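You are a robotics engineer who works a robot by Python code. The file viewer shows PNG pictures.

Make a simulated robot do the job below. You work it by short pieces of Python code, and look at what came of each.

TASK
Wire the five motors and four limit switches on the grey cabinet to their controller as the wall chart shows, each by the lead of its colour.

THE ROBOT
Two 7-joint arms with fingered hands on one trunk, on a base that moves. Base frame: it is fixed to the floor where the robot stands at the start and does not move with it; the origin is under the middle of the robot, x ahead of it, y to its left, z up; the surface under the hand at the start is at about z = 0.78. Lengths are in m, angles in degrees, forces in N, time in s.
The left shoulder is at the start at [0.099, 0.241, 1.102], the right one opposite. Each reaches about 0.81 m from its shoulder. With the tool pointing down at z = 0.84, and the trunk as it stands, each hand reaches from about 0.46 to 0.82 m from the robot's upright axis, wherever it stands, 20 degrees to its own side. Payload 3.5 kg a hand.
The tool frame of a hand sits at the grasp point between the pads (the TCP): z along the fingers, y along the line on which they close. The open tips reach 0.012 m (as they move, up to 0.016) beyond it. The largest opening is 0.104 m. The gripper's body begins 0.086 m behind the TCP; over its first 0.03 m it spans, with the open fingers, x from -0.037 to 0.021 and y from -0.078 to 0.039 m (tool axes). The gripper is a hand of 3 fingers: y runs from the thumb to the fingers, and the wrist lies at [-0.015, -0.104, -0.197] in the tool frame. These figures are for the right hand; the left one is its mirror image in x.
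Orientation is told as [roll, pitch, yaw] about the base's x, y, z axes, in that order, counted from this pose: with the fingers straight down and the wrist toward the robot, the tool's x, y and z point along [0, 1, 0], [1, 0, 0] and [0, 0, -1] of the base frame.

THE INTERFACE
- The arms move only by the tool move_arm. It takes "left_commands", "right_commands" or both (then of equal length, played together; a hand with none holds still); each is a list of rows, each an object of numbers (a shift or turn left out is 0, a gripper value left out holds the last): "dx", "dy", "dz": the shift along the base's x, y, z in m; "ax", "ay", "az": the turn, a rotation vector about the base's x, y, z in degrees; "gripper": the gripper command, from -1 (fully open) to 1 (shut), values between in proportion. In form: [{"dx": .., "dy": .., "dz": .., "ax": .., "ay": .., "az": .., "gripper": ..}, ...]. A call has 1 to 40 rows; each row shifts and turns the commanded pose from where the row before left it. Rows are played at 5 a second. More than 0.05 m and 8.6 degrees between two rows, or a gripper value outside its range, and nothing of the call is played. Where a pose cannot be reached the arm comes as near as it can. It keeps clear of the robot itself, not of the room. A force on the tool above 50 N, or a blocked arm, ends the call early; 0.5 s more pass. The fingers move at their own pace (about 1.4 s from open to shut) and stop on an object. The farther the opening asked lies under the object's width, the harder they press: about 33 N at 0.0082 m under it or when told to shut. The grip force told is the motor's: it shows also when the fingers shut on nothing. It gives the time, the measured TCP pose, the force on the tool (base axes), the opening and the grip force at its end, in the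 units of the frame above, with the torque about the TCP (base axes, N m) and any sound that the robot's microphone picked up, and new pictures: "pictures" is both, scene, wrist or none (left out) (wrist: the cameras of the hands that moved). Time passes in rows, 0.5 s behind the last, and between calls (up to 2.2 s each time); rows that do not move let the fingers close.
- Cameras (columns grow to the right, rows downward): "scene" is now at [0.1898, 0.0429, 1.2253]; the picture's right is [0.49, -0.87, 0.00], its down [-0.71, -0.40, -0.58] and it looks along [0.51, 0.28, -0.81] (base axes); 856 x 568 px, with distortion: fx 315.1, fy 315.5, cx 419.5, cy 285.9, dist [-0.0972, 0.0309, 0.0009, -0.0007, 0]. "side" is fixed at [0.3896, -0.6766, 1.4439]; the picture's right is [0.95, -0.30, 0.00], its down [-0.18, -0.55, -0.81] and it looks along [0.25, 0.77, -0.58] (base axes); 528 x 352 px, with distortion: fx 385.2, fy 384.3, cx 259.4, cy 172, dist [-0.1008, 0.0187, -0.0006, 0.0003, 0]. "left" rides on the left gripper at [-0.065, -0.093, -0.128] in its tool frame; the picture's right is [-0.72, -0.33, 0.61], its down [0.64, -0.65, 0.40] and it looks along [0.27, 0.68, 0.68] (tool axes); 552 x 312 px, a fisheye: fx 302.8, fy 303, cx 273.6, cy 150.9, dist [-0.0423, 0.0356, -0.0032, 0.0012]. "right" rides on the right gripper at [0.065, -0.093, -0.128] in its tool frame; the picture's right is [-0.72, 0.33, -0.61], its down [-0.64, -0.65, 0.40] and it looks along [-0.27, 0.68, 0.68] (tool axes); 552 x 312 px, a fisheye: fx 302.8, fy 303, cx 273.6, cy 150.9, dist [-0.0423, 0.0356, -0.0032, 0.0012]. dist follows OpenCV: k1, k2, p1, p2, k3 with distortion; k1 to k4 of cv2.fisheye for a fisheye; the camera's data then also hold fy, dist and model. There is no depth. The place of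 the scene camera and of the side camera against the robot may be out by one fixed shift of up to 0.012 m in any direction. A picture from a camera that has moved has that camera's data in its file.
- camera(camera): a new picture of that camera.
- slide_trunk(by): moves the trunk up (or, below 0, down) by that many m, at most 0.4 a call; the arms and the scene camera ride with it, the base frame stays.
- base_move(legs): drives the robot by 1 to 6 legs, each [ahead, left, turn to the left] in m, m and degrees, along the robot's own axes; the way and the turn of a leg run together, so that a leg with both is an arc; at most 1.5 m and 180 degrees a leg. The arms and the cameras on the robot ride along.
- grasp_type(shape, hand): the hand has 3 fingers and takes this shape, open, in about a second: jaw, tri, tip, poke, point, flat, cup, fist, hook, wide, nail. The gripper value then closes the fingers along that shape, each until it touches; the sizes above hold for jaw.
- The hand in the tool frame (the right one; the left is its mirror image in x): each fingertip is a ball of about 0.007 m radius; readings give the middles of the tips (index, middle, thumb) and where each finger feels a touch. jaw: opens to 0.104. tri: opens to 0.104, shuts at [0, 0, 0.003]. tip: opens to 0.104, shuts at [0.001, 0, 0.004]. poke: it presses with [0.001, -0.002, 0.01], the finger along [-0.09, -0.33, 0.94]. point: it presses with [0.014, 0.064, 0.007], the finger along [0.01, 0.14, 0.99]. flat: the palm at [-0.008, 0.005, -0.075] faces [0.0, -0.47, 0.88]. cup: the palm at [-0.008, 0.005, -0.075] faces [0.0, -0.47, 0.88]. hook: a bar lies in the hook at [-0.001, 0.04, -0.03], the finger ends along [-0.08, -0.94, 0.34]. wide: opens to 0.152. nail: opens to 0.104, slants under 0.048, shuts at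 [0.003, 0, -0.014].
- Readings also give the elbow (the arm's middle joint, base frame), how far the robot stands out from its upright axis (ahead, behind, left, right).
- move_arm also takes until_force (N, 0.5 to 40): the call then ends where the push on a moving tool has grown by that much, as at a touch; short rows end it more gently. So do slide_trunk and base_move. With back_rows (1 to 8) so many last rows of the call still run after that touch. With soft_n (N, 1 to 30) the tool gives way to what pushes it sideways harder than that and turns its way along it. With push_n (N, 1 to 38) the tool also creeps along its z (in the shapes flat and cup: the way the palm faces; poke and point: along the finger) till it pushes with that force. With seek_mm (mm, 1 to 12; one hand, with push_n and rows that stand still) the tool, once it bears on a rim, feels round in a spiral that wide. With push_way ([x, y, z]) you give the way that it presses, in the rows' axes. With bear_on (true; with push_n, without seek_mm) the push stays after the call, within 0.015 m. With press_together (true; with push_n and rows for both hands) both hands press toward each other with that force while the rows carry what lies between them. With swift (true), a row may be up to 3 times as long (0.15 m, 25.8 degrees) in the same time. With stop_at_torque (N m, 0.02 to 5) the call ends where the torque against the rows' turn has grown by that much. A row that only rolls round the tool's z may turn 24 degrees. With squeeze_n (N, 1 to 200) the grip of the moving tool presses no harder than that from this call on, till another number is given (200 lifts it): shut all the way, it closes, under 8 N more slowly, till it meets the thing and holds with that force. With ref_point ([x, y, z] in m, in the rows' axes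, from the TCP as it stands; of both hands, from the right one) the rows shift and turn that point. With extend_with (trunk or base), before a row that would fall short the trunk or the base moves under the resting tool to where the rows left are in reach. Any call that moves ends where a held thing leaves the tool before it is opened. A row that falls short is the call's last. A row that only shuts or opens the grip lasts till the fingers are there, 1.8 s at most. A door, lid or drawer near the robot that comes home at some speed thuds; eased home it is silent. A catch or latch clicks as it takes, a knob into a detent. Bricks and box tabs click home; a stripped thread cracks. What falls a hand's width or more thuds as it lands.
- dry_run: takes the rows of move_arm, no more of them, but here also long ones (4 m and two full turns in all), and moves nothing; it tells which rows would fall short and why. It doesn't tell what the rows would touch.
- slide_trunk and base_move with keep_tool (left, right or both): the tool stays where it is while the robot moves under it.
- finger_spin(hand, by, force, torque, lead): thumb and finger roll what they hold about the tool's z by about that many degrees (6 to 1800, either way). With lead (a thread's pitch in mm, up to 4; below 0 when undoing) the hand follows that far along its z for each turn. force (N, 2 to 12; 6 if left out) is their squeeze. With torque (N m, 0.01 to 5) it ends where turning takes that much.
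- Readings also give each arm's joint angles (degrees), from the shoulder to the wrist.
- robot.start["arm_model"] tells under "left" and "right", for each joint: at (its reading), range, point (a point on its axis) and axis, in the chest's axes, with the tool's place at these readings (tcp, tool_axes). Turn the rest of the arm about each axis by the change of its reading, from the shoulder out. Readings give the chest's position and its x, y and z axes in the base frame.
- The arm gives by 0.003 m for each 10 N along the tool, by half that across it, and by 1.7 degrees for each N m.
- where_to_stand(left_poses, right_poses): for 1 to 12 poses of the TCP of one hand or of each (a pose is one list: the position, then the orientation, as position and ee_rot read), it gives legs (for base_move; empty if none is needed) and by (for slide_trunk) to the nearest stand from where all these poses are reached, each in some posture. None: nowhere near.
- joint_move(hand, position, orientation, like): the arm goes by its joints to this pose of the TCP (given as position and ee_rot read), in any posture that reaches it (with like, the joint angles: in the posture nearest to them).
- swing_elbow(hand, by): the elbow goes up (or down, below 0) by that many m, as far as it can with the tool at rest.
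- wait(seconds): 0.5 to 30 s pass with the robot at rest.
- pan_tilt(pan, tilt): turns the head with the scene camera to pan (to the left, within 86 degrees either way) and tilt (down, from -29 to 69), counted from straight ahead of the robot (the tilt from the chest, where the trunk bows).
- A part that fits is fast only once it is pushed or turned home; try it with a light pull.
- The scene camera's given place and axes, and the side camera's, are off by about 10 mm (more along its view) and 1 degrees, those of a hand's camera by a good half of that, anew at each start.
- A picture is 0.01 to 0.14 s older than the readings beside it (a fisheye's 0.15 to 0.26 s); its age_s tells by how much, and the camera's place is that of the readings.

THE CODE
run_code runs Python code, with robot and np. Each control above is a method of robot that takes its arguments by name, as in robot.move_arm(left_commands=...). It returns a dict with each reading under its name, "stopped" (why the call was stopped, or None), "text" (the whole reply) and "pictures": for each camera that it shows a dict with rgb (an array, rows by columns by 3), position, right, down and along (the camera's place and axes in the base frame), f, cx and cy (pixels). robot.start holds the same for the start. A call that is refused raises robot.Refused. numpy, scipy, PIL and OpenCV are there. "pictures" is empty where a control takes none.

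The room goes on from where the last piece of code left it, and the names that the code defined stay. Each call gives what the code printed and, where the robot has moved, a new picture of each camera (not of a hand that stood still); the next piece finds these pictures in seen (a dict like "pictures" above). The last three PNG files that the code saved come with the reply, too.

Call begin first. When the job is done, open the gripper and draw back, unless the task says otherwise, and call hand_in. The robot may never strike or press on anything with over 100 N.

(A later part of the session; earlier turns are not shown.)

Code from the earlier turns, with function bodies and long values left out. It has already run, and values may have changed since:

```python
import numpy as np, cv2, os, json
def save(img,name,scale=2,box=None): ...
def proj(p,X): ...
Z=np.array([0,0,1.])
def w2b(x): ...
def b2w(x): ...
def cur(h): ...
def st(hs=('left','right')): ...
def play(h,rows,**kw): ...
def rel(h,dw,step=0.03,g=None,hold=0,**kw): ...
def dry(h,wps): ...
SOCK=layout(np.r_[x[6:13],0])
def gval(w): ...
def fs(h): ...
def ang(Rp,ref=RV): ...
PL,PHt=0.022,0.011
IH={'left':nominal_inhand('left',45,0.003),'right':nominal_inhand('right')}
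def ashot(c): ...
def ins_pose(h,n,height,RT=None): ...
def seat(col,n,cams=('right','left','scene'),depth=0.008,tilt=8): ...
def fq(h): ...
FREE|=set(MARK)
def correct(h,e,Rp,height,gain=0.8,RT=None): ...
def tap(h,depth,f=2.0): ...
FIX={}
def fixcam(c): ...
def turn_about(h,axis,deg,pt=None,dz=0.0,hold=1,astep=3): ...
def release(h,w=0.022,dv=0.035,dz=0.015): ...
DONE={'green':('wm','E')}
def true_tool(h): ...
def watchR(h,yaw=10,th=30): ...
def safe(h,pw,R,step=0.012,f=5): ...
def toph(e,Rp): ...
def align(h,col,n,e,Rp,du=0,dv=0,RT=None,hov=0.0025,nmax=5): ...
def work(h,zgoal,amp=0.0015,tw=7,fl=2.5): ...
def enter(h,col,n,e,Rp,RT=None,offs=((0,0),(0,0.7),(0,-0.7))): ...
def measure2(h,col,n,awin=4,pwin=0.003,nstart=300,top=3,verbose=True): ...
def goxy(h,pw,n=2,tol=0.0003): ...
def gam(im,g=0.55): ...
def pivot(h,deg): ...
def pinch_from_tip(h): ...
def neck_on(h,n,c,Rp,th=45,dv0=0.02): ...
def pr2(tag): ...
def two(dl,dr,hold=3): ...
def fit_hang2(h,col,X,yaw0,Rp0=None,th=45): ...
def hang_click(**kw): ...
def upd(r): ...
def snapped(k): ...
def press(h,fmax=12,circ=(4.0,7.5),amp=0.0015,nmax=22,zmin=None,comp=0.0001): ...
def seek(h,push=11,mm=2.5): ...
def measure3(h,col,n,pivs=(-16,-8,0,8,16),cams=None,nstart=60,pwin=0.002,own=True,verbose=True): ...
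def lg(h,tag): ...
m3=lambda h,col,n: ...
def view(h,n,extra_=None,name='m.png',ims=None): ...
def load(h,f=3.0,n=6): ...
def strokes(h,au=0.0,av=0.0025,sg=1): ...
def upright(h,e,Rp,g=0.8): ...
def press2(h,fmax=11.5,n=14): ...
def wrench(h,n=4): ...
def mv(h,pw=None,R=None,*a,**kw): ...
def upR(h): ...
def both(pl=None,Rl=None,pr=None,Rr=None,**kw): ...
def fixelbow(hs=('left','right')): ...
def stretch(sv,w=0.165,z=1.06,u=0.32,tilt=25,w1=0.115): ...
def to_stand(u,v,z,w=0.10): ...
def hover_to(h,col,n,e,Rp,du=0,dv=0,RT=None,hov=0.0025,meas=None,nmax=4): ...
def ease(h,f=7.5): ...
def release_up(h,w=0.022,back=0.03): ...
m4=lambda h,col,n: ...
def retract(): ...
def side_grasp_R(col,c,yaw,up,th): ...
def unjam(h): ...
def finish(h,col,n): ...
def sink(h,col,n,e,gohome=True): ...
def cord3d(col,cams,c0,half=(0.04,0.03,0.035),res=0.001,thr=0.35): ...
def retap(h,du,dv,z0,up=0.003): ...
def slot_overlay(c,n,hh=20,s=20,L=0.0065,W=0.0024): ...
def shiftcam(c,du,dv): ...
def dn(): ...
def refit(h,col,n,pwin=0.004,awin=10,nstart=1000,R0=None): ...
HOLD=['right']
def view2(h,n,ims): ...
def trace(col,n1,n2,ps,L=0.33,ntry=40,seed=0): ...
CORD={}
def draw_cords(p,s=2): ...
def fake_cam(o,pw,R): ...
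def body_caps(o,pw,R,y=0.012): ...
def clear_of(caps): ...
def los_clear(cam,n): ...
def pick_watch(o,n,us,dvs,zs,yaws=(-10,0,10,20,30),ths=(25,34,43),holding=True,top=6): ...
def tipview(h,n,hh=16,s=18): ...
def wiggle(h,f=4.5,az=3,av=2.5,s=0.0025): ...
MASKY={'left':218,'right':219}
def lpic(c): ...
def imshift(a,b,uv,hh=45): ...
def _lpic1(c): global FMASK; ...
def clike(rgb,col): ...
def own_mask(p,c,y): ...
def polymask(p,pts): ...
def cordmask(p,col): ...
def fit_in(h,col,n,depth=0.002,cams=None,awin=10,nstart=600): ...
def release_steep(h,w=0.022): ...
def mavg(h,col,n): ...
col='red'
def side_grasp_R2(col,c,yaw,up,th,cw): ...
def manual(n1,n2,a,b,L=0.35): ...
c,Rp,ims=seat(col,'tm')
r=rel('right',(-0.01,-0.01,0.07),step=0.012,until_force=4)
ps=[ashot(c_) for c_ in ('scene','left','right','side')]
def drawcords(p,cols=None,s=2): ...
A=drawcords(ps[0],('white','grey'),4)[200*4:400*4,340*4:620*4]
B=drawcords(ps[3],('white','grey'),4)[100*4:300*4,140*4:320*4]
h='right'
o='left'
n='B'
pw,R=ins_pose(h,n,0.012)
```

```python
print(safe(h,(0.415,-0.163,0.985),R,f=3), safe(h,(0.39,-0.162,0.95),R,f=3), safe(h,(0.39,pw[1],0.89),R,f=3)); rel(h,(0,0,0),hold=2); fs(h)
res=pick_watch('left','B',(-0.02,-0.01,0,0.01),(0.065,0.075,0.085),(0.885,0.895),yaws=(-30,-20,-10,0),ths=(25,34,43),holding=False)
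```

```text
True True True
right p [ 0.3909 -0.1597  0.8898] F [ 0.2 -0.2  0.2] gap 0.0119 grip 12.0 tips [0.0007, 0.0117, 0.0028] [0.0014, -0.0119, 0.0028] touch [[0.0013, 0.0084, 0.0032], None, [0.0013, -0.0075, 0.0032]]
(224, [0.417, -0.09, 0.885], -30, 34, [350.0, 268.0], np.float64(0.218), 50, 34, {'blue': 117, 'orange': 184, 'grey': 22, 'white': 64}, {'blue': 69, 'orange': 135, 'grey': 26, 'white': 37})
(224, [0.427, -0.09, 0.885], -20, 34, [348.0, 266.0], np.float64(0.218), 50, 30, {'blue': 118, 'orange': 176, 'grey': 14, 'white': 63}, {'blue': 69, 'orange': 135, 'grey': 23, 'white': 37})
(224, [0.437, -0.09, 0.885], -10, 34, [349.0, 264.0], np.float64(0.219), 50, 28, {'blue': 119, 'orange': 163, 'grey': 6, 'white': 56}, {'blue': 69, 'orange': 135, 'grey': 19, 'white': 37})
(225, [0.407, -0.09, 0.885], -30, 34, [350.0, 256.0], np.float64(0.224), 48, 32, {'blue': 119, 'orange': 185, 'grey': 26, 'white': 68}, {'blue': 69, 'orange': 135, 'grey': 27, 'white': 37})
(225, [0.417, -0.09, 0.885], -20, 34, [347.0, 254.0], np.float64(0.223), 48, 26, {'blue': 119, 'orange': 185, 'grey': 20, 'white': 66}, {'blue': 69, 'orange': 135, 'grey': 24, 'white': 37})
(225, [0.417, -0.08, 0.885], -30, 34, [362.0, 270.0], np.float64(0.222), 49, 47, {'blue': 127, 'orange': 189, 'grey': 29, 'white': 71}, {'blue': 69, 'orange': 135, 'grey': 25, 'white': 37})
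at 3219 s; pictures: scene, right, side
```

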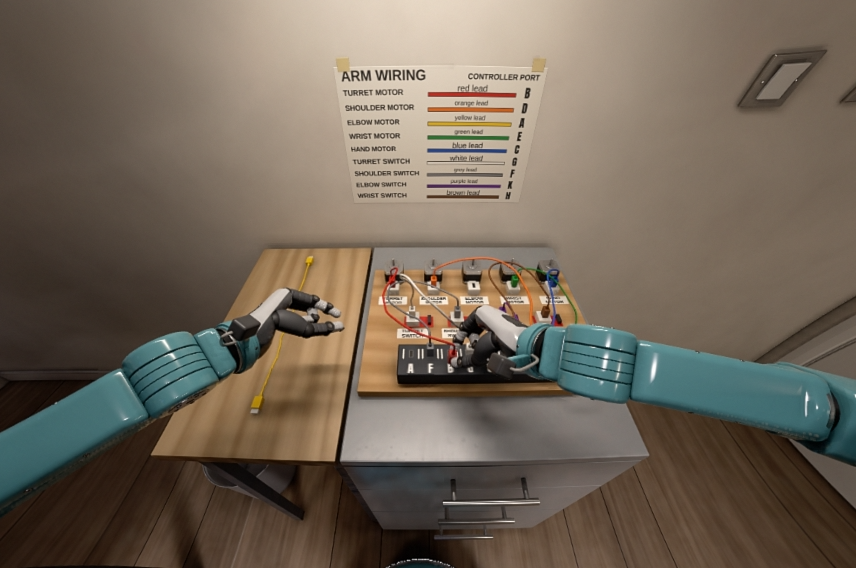

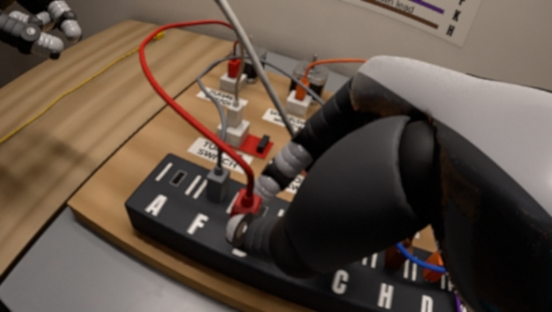

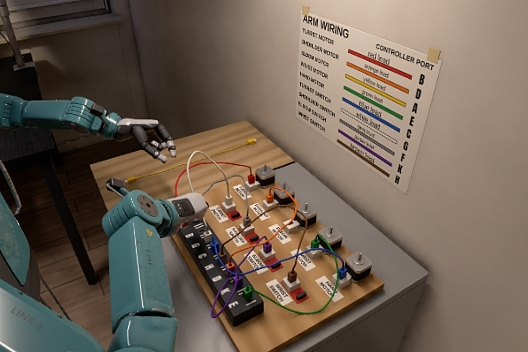

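```python
print(safe(h,(pw[0],pw[1],0.886),R,f=3,step=0.006), safe(h,pw+[0,0,0.002],R,f=3,step=0.004)); rel(h,(0,0,0),hold=2); fs(h)
ps=[ashot(c_) for c_ in ('scene','left','right','side')]
tp,tR=cur(h); top=b2w(tp+tR@(IH[h][0]-IH[h][1][:,0]*PL/2)); SOCK['tmp']=top-[0,0,0.022]
CORD['red']=trace('red','tm','tmp',ps,L=0.35,ntry=25); del SOCK['tmp']
A=drawcords(ps[0],('red',),4)[200*4:400*4,340*4:620*4]; B=drawcords(ps[3],('red',),4)[100*4:300*4,140*4:320*4]
save(np.hstack([A,B]),'m.png',0.8); save(drawcords(ps[1],('red',),2),'b.png',1)
```

```text
True True
right p [ 0.4253 -0.1594  0.8796] F [-0.1 -0.   0.4] gap 0.0109 grip 11.3 tips [0.0011, 0.0123, 0.004] [0.0014, -0.0119, 0.0028] touch [[0.0006, 0.0076, 0.0026], None, [0.0015, -0.0067, 0.002]]
red [76, 77, 82] len 0.345
[[617.0, -43.0, 844.0], [620.0, -40.0, 828.0], [622.0, -37.0, 845.0], [615.0, -47.0, 838.0], [627.0, -39.0, 833.0], [611.0, -49.0, 850.0], [507.0, -127.0, 873.0], [437.0, -159.0, 892.0]]
at 3222 s; pictures: scene, right, side, m.png, b.png
```

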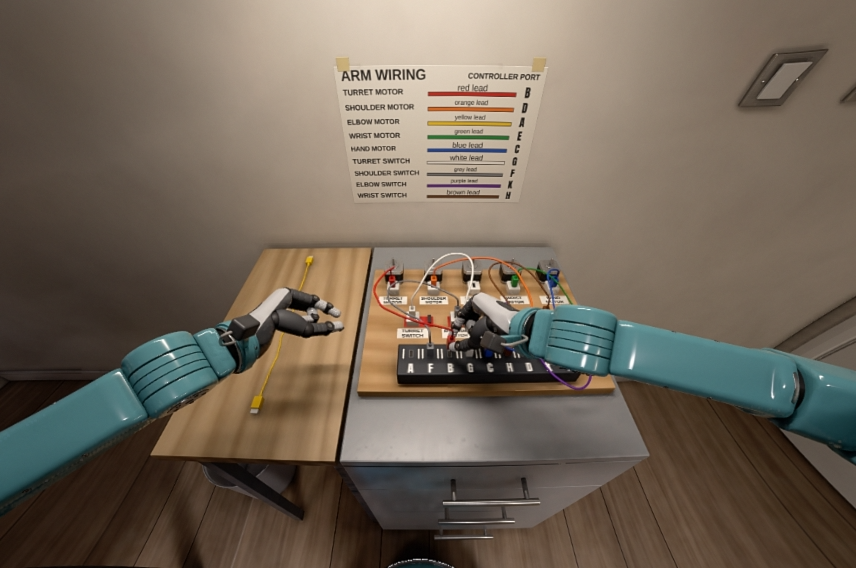

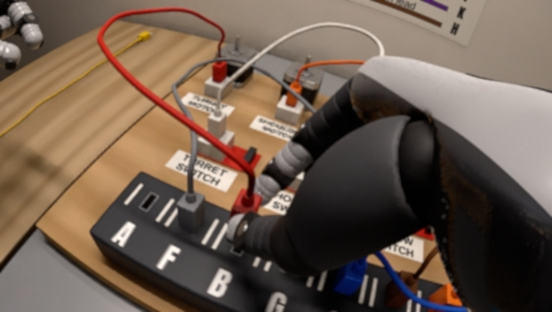

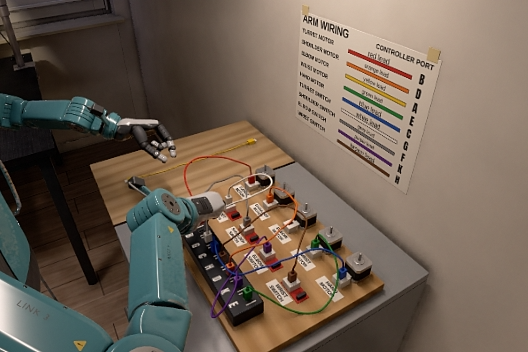

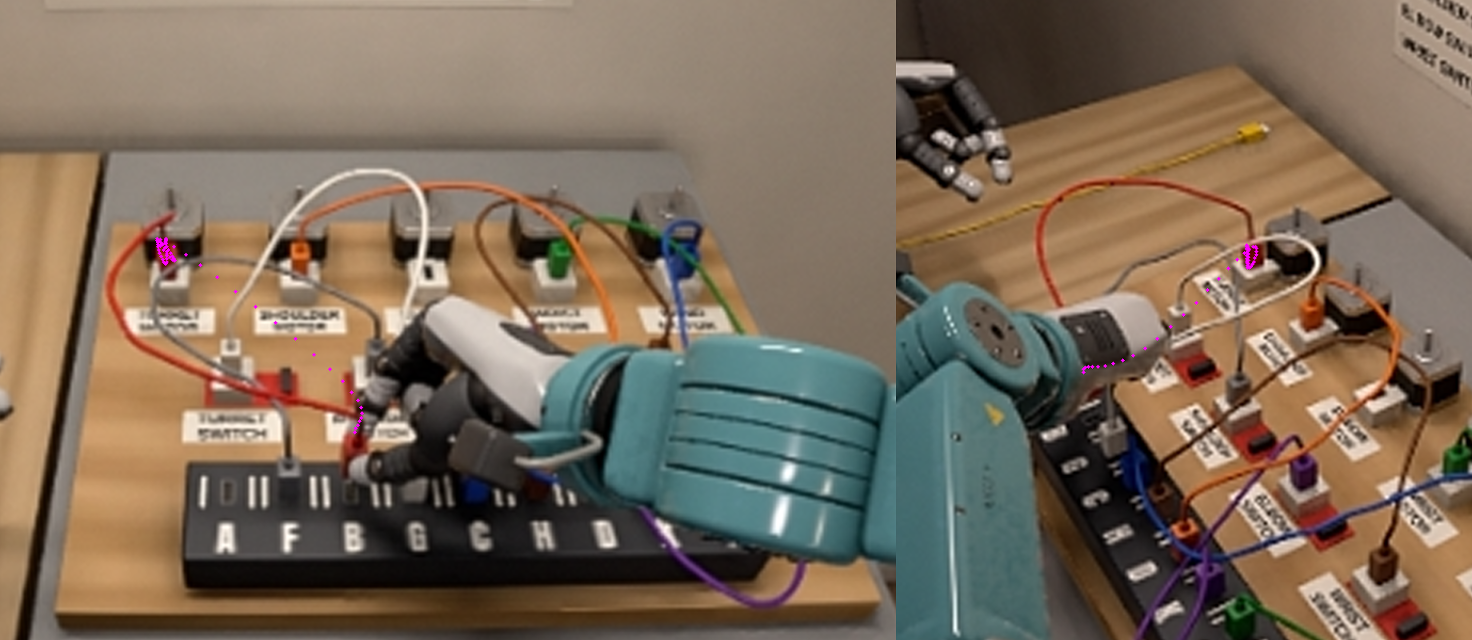

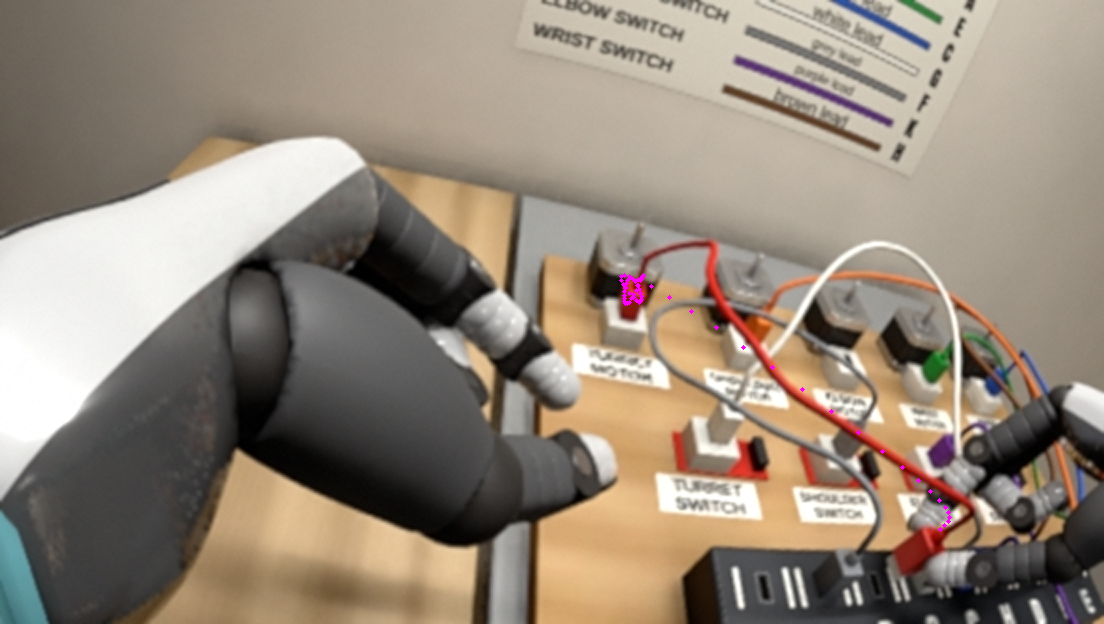

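```python
def manual2(n1,n2,obs,L=0.35):
    qs=[]
    for p_,pl in obs:
        q=dict(p_); q['pm']=polymask(q,np.array(pl,float)); qs.append(q)
    return trace('manual',n1,n2,qs,L=L,ntry=24)
sc=lambda a:np.array(a)/3.2+[340,200]; sd=lambda a:(np.array(a)-[896,0])/3.2+[140,100]; lf=lambda a:np.array(a)/2
SOCK['tmp']=top-[0,0,0.022]
CORD['red']=manual2('tm','tmp',[(ps[0],sc([(165,245),(170,215),(135,240),(110,285),(125,335),(170,365),(240,390),(320,405),(360,415),(355,435)])),(ps[3],sd([(1250,245),(1248,210),(1200,192),(1130,180),(1075,187),(1045,210),(1042,260),(1060,305),(1085,345),(1090,370)])),(ps[1],lf([(635,280),(650,252),(712,245),(715,290),(760,355),(820,410),(900,460),(970,505),(945,530)]))])
del SOCK['tmp']
CORD['white']=manual2('ts','G',[(ps[0],sc([(230,345),(250,290),(290,220),(335,180),(385,172),(420,195),(423,250),(410,310),(410,400),(415,465)])),(ps[3],sd([(1180,315),(1195,280),(1240,248),(1290,238),(1318,258),(1300,285),(1250,308),(1175,332),(1115,380),(1112,420)])),(ps[1],lf([(730,400),(790,330),(830,270),(880,243),(930,265),(955,320),(958,400),(960,460),(978,520),(965,550)]))])
A=drawcords(ps[0],('red','white'),4)[200*4:400*4,340*4:620*4]; B=drawcords(ps[3],('red','white'),4)[100*4:300*4,140*4:320*4]
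save(np.hstack([A,B]),'m.png',0.8)
res=pick_watch('left','B',(-0.04,-0.03,-0.02,-0.01,0),(0.065,0.075,0.085),(0.885,0.895),yaws=(-40,-30,-20,-10),ths=(25,34,43),holding=False)
```

```text
manual [25, 26, 26] len 0.359
[[622.0, -43.0, 859.0], [611.0, -45.0, 876.0], [560.0, -44.0, 915.0], [510.0, -29.0, 936.0], [468.0, -30.0, 939.0], [438.0, -69.0, 932.0], [429.0, -132.0, 915.0], [428.0, -156.0, 901.0]]
manual [29, 29, 29] len 0.344
[[542.0, -100.0, 881.0], [577.0, -140.0, 925.0], [588.0, -179.0, 932.0], [571.0, -195.0, 932.0], [552.0, -198.0, 931.0], [532.0, -196.0, 925.0], [492.0, -184.0, 913.0], [443.0, -185.0, 886.0]]
(224, [0.407, -0.09, 0.885], -40, 34, [353.0, 270.0], np.float64(0.218), 50, 41, {'blue': 117, 'orange': 184, 'grey': 27, 'white': 84, 'red': 31}, {'blue': 69, 'orange': 135, 'grey': 29, 'white': 37, 'red': 27})
(224, [0.417, -0.09, 0.885], -30, 34, [350.0, 268.0], np.float64(0.218), 50, 34, {'blue': 117, 'orange': 184, 'grey': 22, 'white': 83, 'red': 19}, {'blue': 69, 'orange': 135, 'grey': 26, 'white': 37, 'red': 27})
(224, [0.427, -0.09, 0.885], -20, 34, [348.0, 266.0], np.float64(0.218), 50, 30, {'blue': 118, 'orange': 176, 'grey': 14, 'white': 82, 'red': 11}, {'blue': 69, 'orange': 135, 'grey': 23, 'white': 37, 'red': 27})
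(225, [0.397, -0.09, 0.885], -40, 34, [355.0, 259.0], np.float64(0.224), 48, 40, {'blue': 120, 'orange': 185, 'grey': 33, 'white': 88, 'red': 37}, {'blue': 69, 'orange': 135, 'grey': 29, 'white': 37, 'red': 28})
(225, [0.407, -0.09, 0.885], -30, 34, [350.0, 256.0], np.float64(0.224), 48, 32, {'blue': 119, 'orange': 185, 'grey': 26, 'white': 86, 'red': 25}, {'blue': 69, 'orange': 135, 'grey': 27, 'white': 37, 'red': 28})
(225, [0.417, -0.09, 0.885], -20, 34, [347.0, 254.0], np.float64(0.223), 48, 26, {'blue': 119, 'orange': 185, 'grey': 20, 'white': 85, 'red': 14}, {'blue': 69, 'orange': 135, 'grey': 24, 'white': 37, 'red': 28})
at 3222 s; pictures: m.png
```

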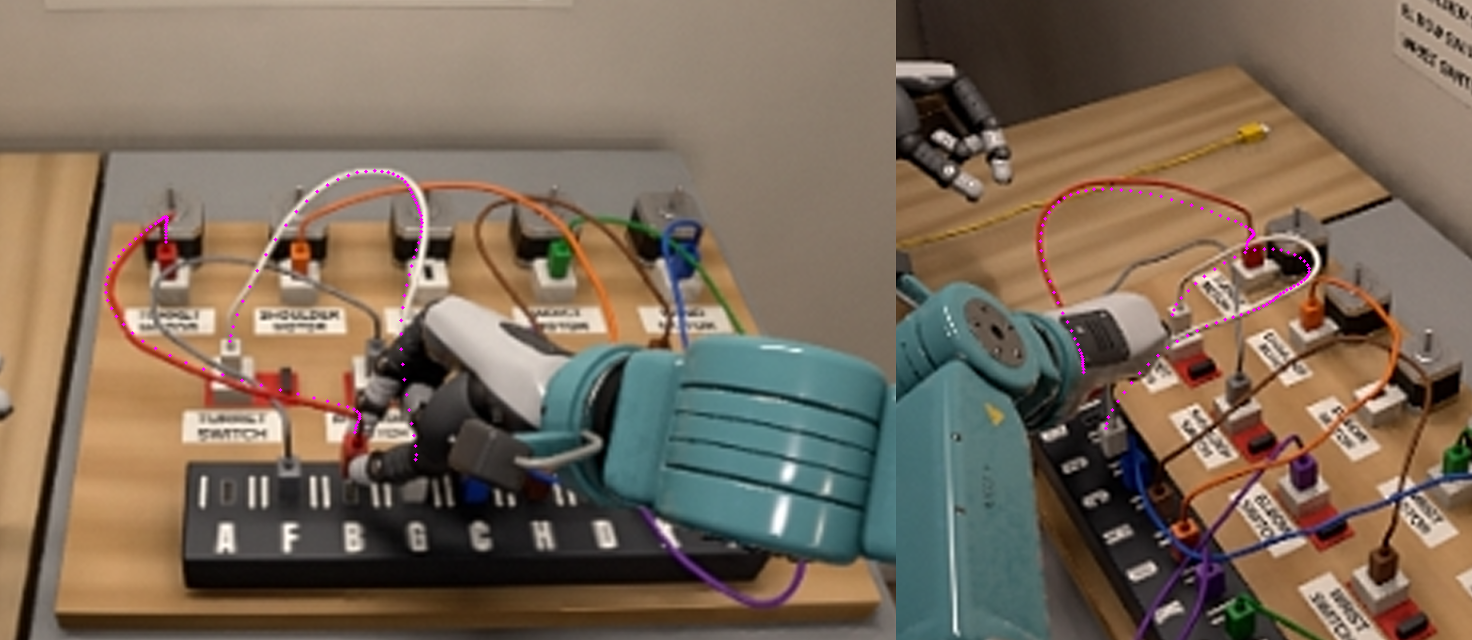

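```python
Rw=watchR('left',-30,34)
path=[(0.37,0.02,0.92),(0.37,-0.05,0.895),(0.407,-0.088,0.885)]
print([clear_of(body_caps('left',np.array(p_),Rw))['red'] for p_ in path]); print(dry('left',[(p_,Rw) for p_ in path])['text'][:200])
ok=True
for p_ in path:
    ok=ok and safe('left',p_,Rw,f=3)
rel('left',(0,0,0),hold=3); print(ok); st()
FIX.clear(); HOLD[:]=[h]; print(MASKY); fixcam(o)
e,Rp,ims=m3(h,col,n); view(h,n,ims=ims); save(tipview(h,n),'b.png',1)
```

```text
[89, 62, 25]
every row is in reach
left fingertips at the last pose, as now bent (base frame): [[0.429, 0.015, 0.884], [0.384, 0.038, 0.905], [0.409, -0.003, 0.884]]
True
left w [ 0.4064 -0.0848  0.8849] rot [-55.9, 0.0, 43.3] F [ 0.1 -0.6 -0.4] gap 0.0105 grip 0.0 q [20, 22, -51, 125, -17, -65, 112] elb [0.09 0.24 0.9 ]
right w [ 0.4253 -0.1594  0.8796] rot [31.9, -3.8, 13.9] F [-0.1  0.1  0.1] gap 0.0109 grip 12.3 q [61, 46, -77, 121, 24, -53, 94] elb [ 0.2  -0.54  1.05]
stand [-0.0574 -0.097   0.2724  1.1782] t 3232.4
{'left': 212, 'right': 216}
fix left 8 [0.4 0.6 0.6]
right B tip [-0.6 -0.5 13.5] top [ 1.1 -0.6 43.9] ang [ 0.2  3.1 -2.1] pinch 24.3 [-1, 9, 16] [(0.081, 0.2), (0.039, 0.1)]
at 3232 s; pictures: scene, left, side, m.png, b.png
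```

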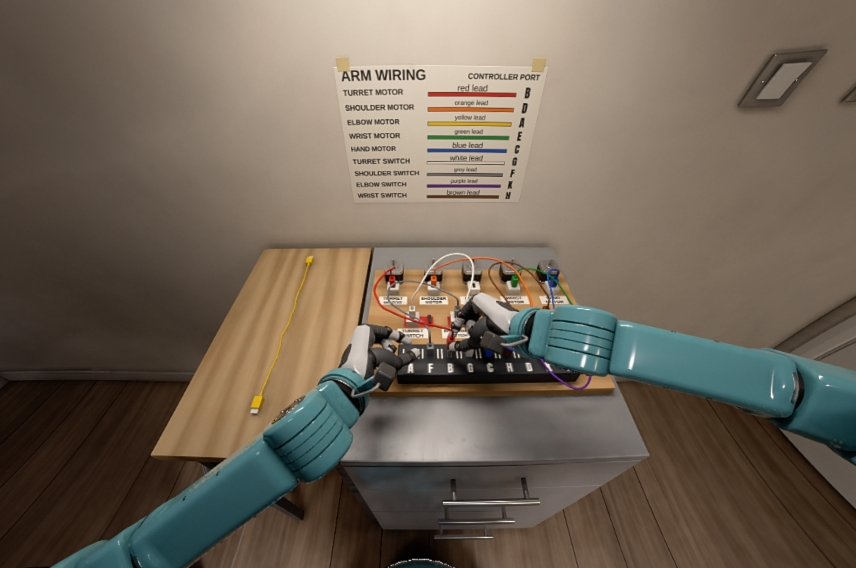

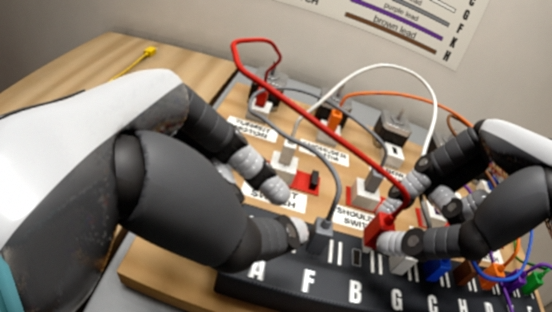

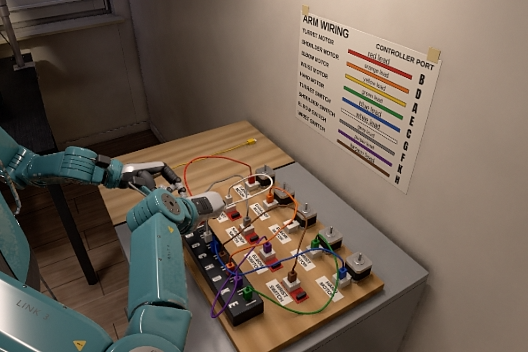

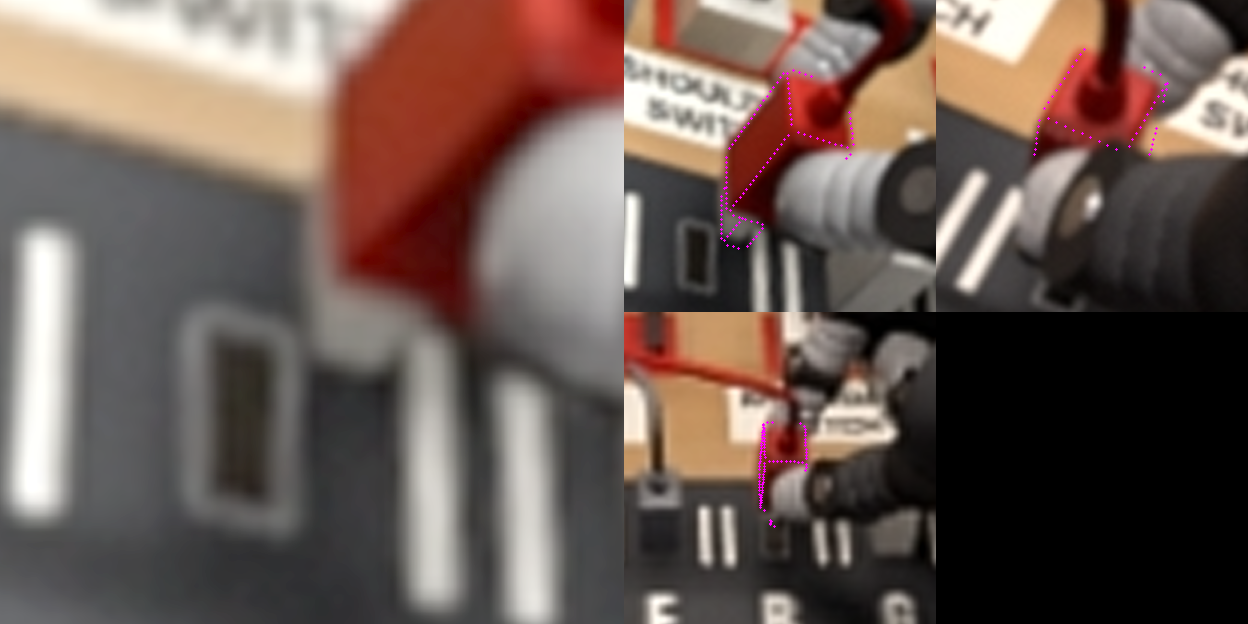

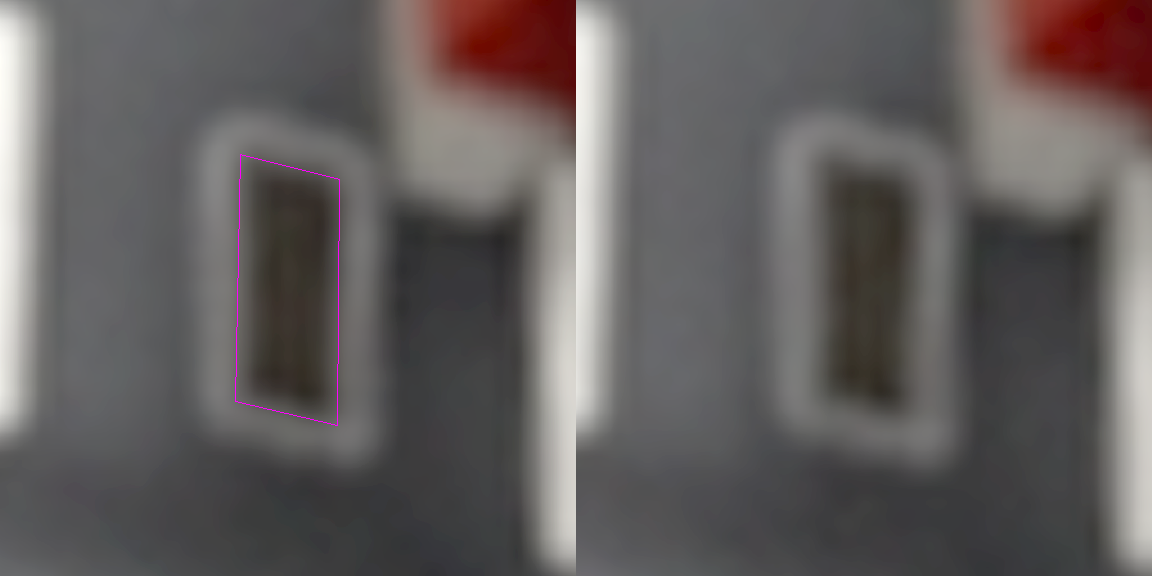

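```python
e,Rp,ims=mavg(h,col,n)
correct(h,e*[.9,.9,1],Rp,0.003,gain=0.8); rel(h,(0,0,0),hold=2); fq(h)
e,Rp,ims=mavg(h,col,n); print((e*1e3).round(1),ang(Rp)); view(h,n,ims=ims); save(tipview(h,n),'b.png',1)
```

```text
right B tip [-0.5 -0.2 14. ] top [ 1.5 -0.4 44.4] ang [ 0.3  3.6 -3.5] pinch 23.7 [-1, 9, 16] [(0.048, 0.3), (0.028, -4.7)]
refit tip [ 1.4  0.2 13.8] ang [ 1.7 -3.8  0.8] pinch 26.4 [0.217, 0.211, 0.209, 0.207]
[ 0.4257 -0.16    0.8682] F [0.1 0.2 0. ] gap 0.0109 grip 12.0 x 0.0011 0.0014 
right B tip [ 1.1 -0.   3. ] top [-0.5  0.3 33.5] ang [-0.5 -3.  -2.9] pinch 25.8 [-1, 9, 13] [(0.162, -0.5), (0.11, 0.0)]
refit tip [ 1.8 -0.9  2.1] ang [-1.2 -3.5 -3.1] pinch 26.6 [0.198, 0.194, 0.193, 0.189]
[ 1.4 -0.4  2.6] [-0.8 -3.2 -3. ]
at 3234 s; pictures: scene, right, side, m.png, b.png
```

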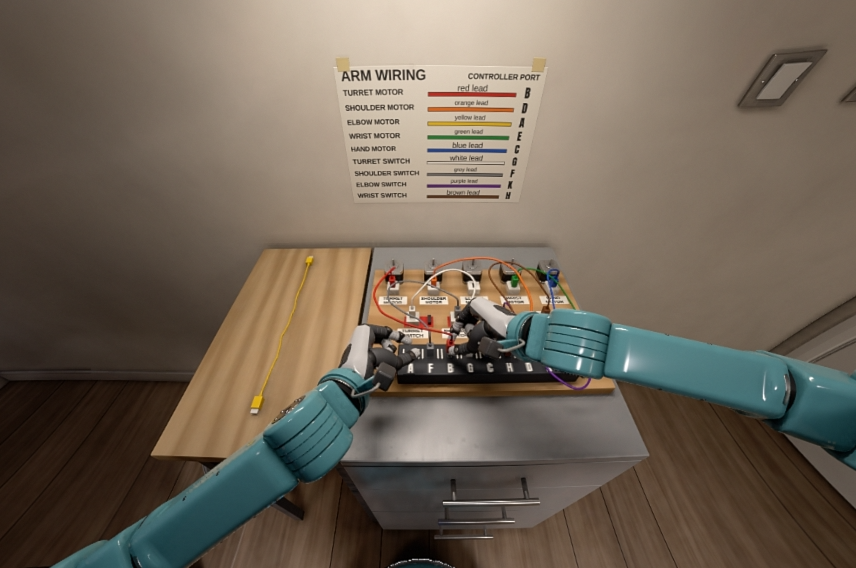

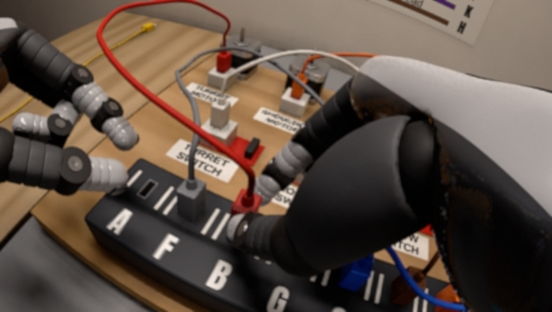

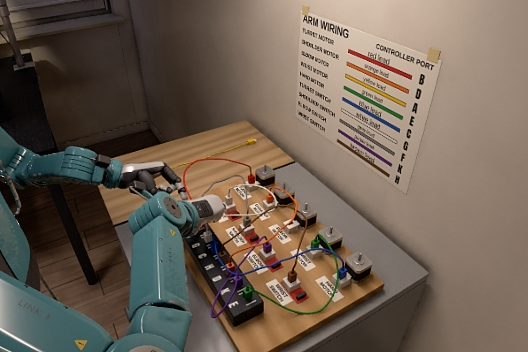

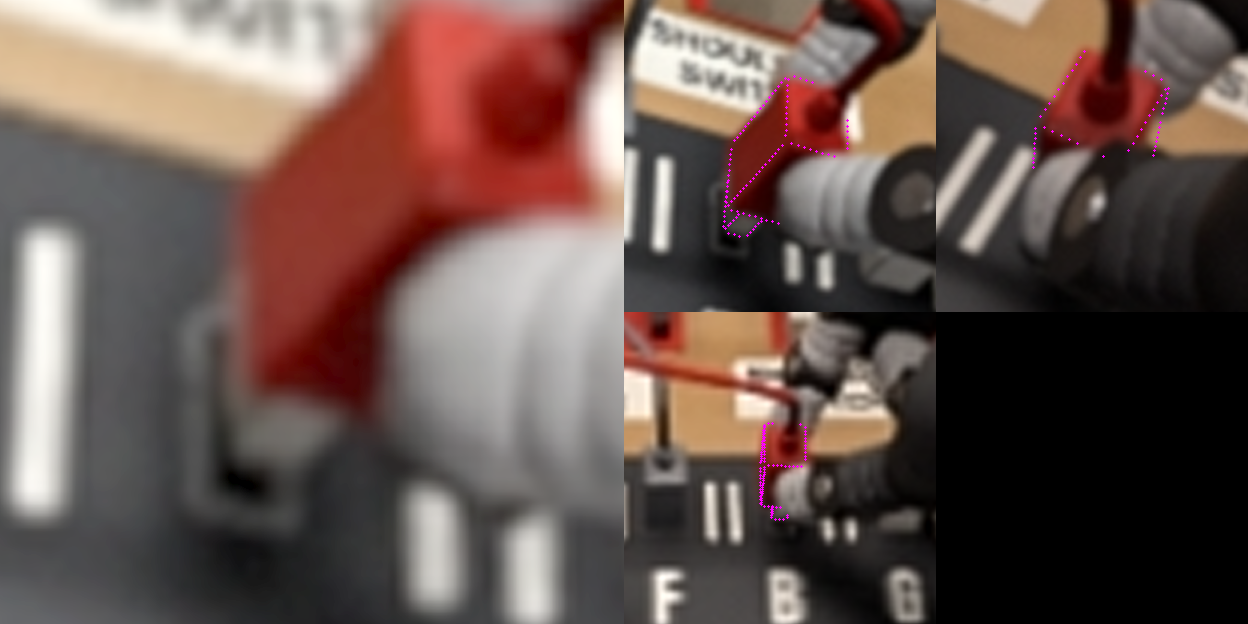

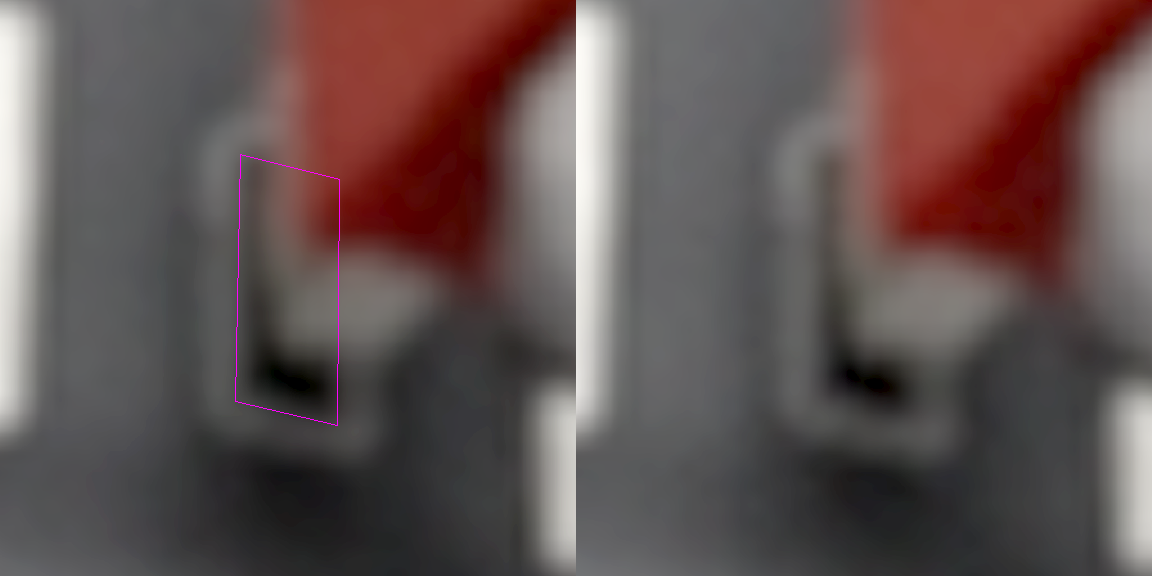

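```python
correct(h,e*[.9,.9,1],Rp,0.0026,gain=0.8); rel(h,(0,0,0),hold=2); fq(h); z0=cur(h)[0][2]
d,s_=tap(h,0.012,2.5); load(h,2.8); print('down %.1f'%((z0-cur(h)[0][2])*1e3),s_); fq(h)
e,Rp,ims=fit_in(h,col,n,depth=max(0,(z0-cur(h)[0][2])-0.0036)); view(h,n,ims=ims); save(tipview(h,n),'b.png',1)
```

```text
[ 0.4252 -0.1593  0.8686] F [-0.   0.1  0.5] gap 0.0109 grip 12.1 x 0.0011 0.0014 
down 6.6 True
[ 0.4236 -0.1589  0.862 ] F [-0.3 -0.   4.4] gap 0.0114 grip 11.7 x 0.0011 0.0014 
in-slot tip [-0.2  0.2 -2.5] ang [-1.9  5.1 -2.9] pinch 24.6 [0.011, 0.006, -0.015]
at 3240 s; pictures: scene, right, side, m.png, b.png
```

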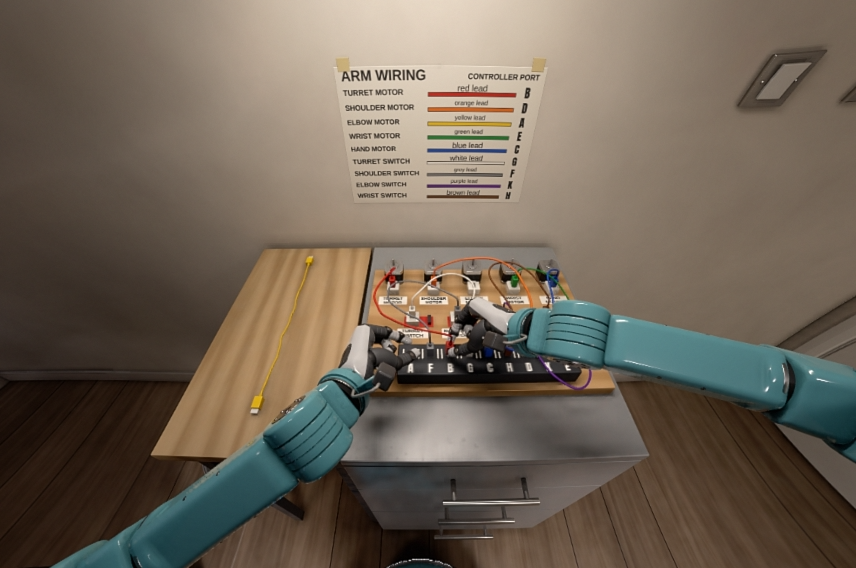

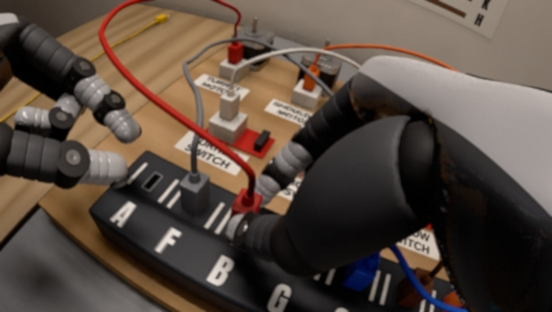

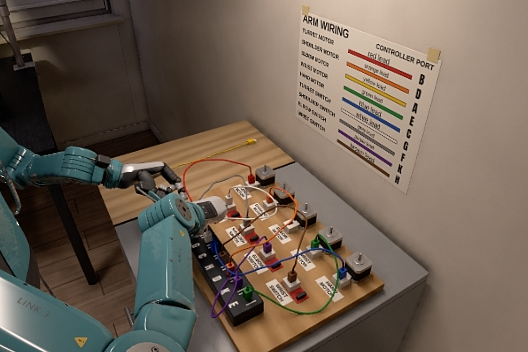

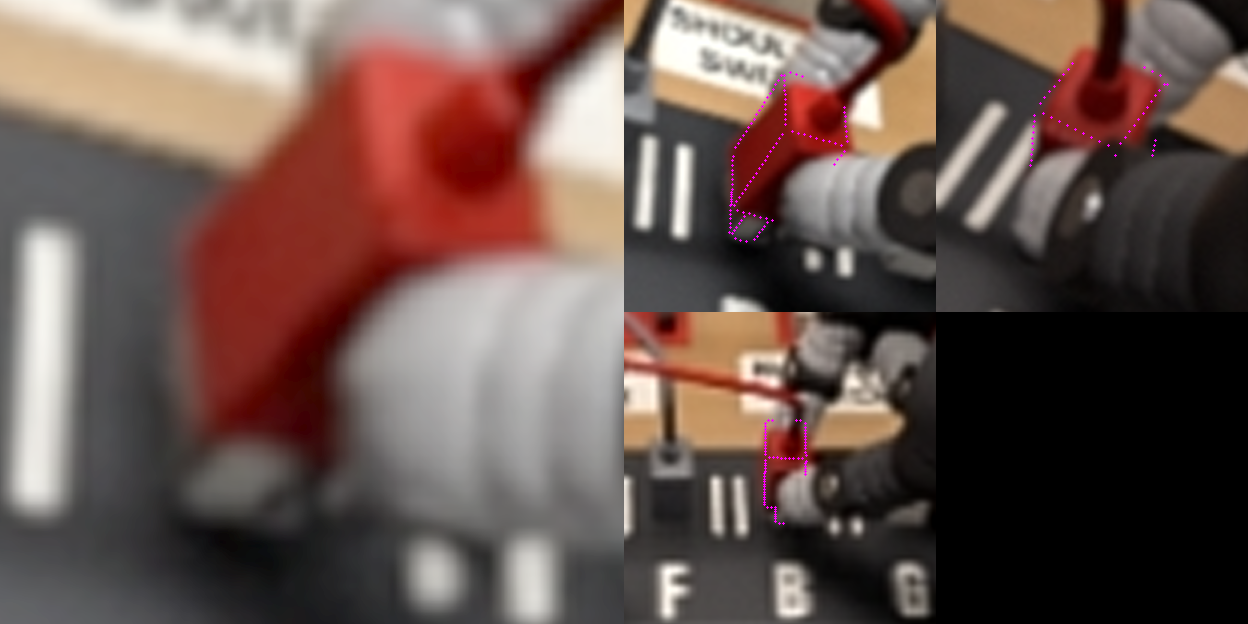

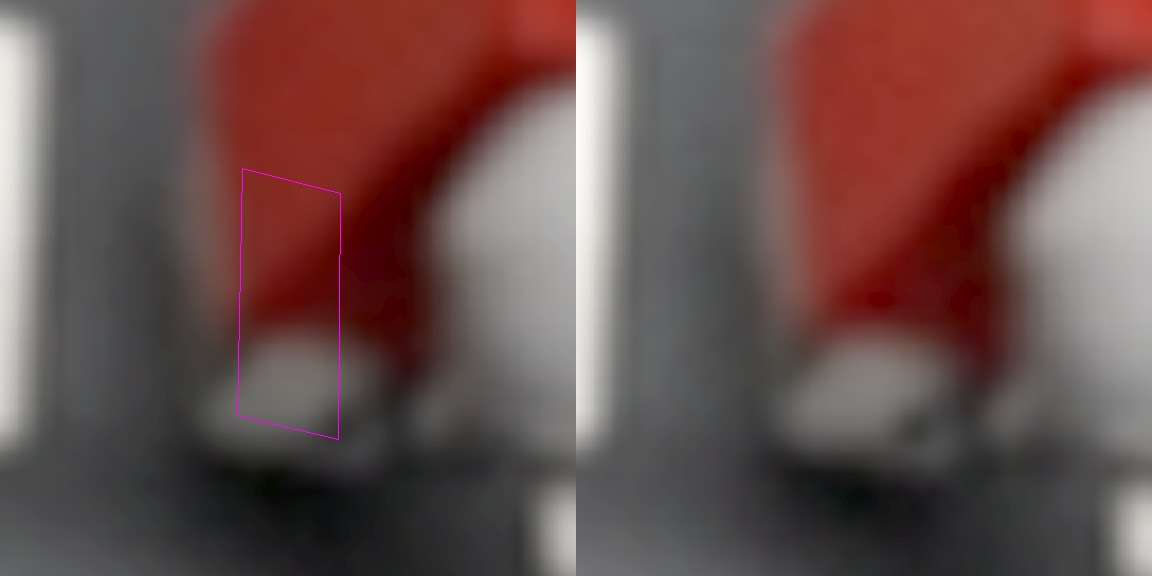

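```python
dd=retap(h,0.6,-1.7,z0); save(tipview(h,n),'b.png',1); view(h,n)
```

```text
at [ 424.5 -162.8] down 6.4 [ 0.7 -0.2  4.4]
at 3246 s; pictures: scene, side, b.png, m.png
```

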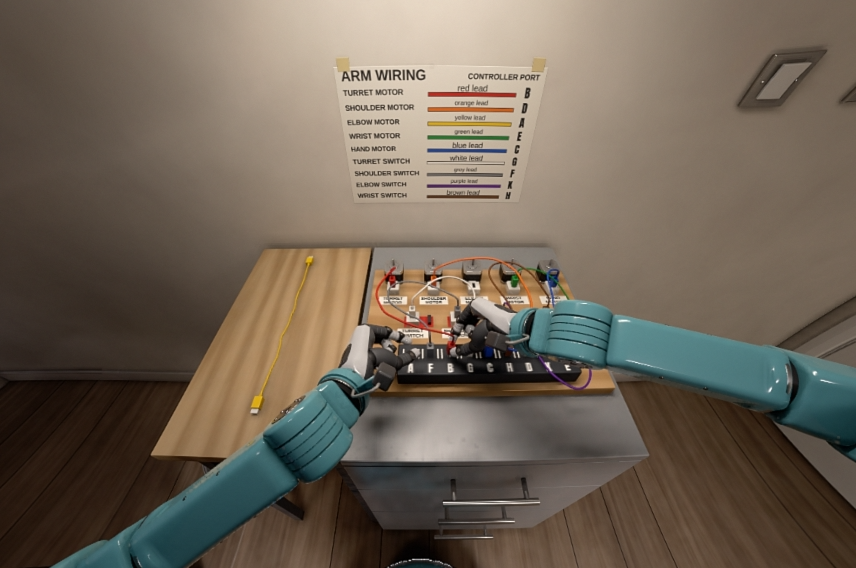

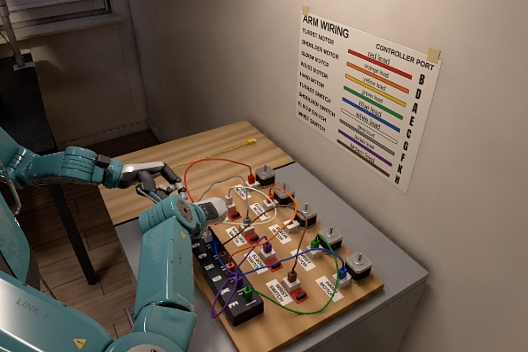

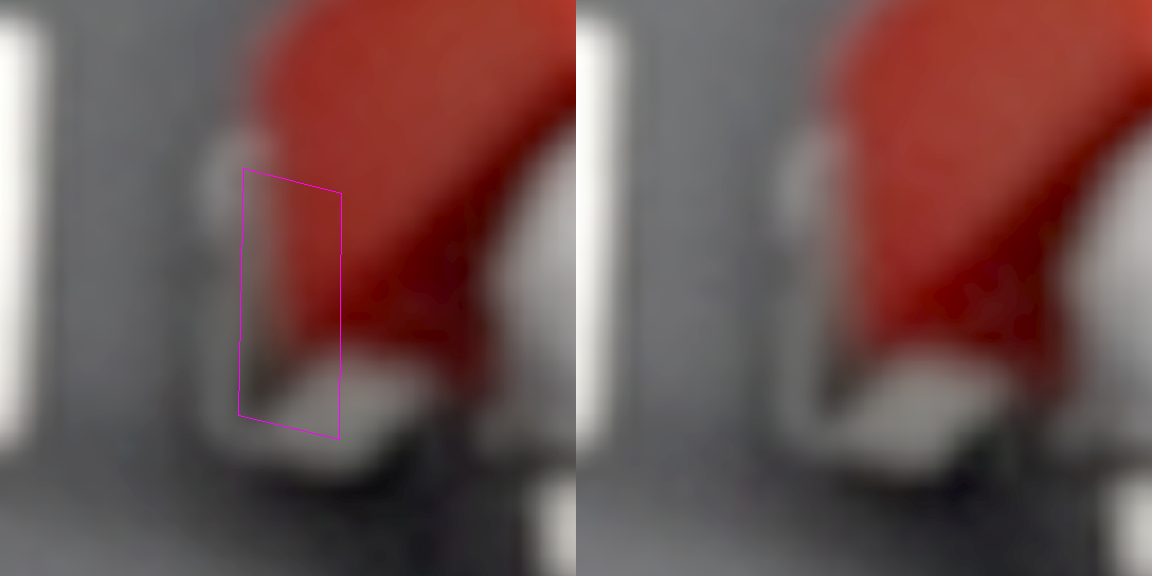

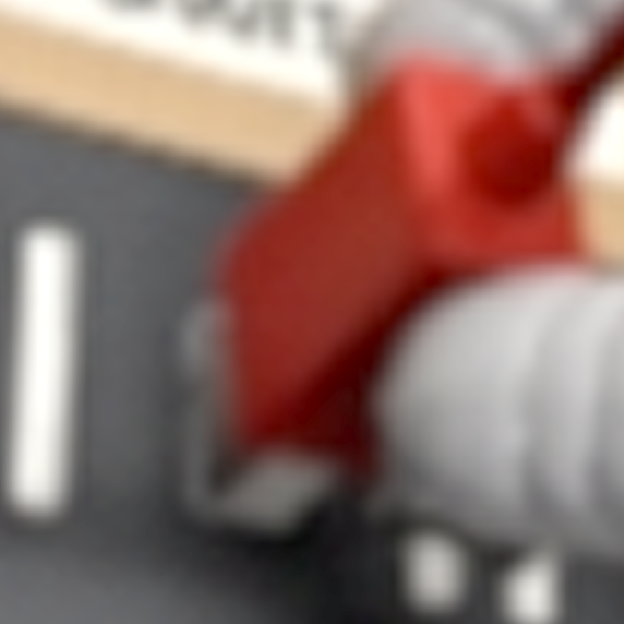

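```python
rel(h,(0,0,0.003),step=0.002,hold=2); turn_about(h,Z,-4.5,hold=2)
dd=retap(h,1.5,0.3,z0,up=0.0001); save(tipview(h,n),'b.png',1)
e,Rp,ims=refit(h,col,n,pwin=0.003,awin=8,nstart=700); view(h,n,ims=ims)
```

```text
at [ 426.  -162.5] down 7.2 [-0.5  0.1  4. ]
refit tip [ 1.5  0.8 -5.1] ang [  2.9  14.4 -28.2] pinch 26.5 [0.024, 0.024, 0.022, 0.011]
at 3252 s; pictures: scene, right, side, b.png, m.png
```

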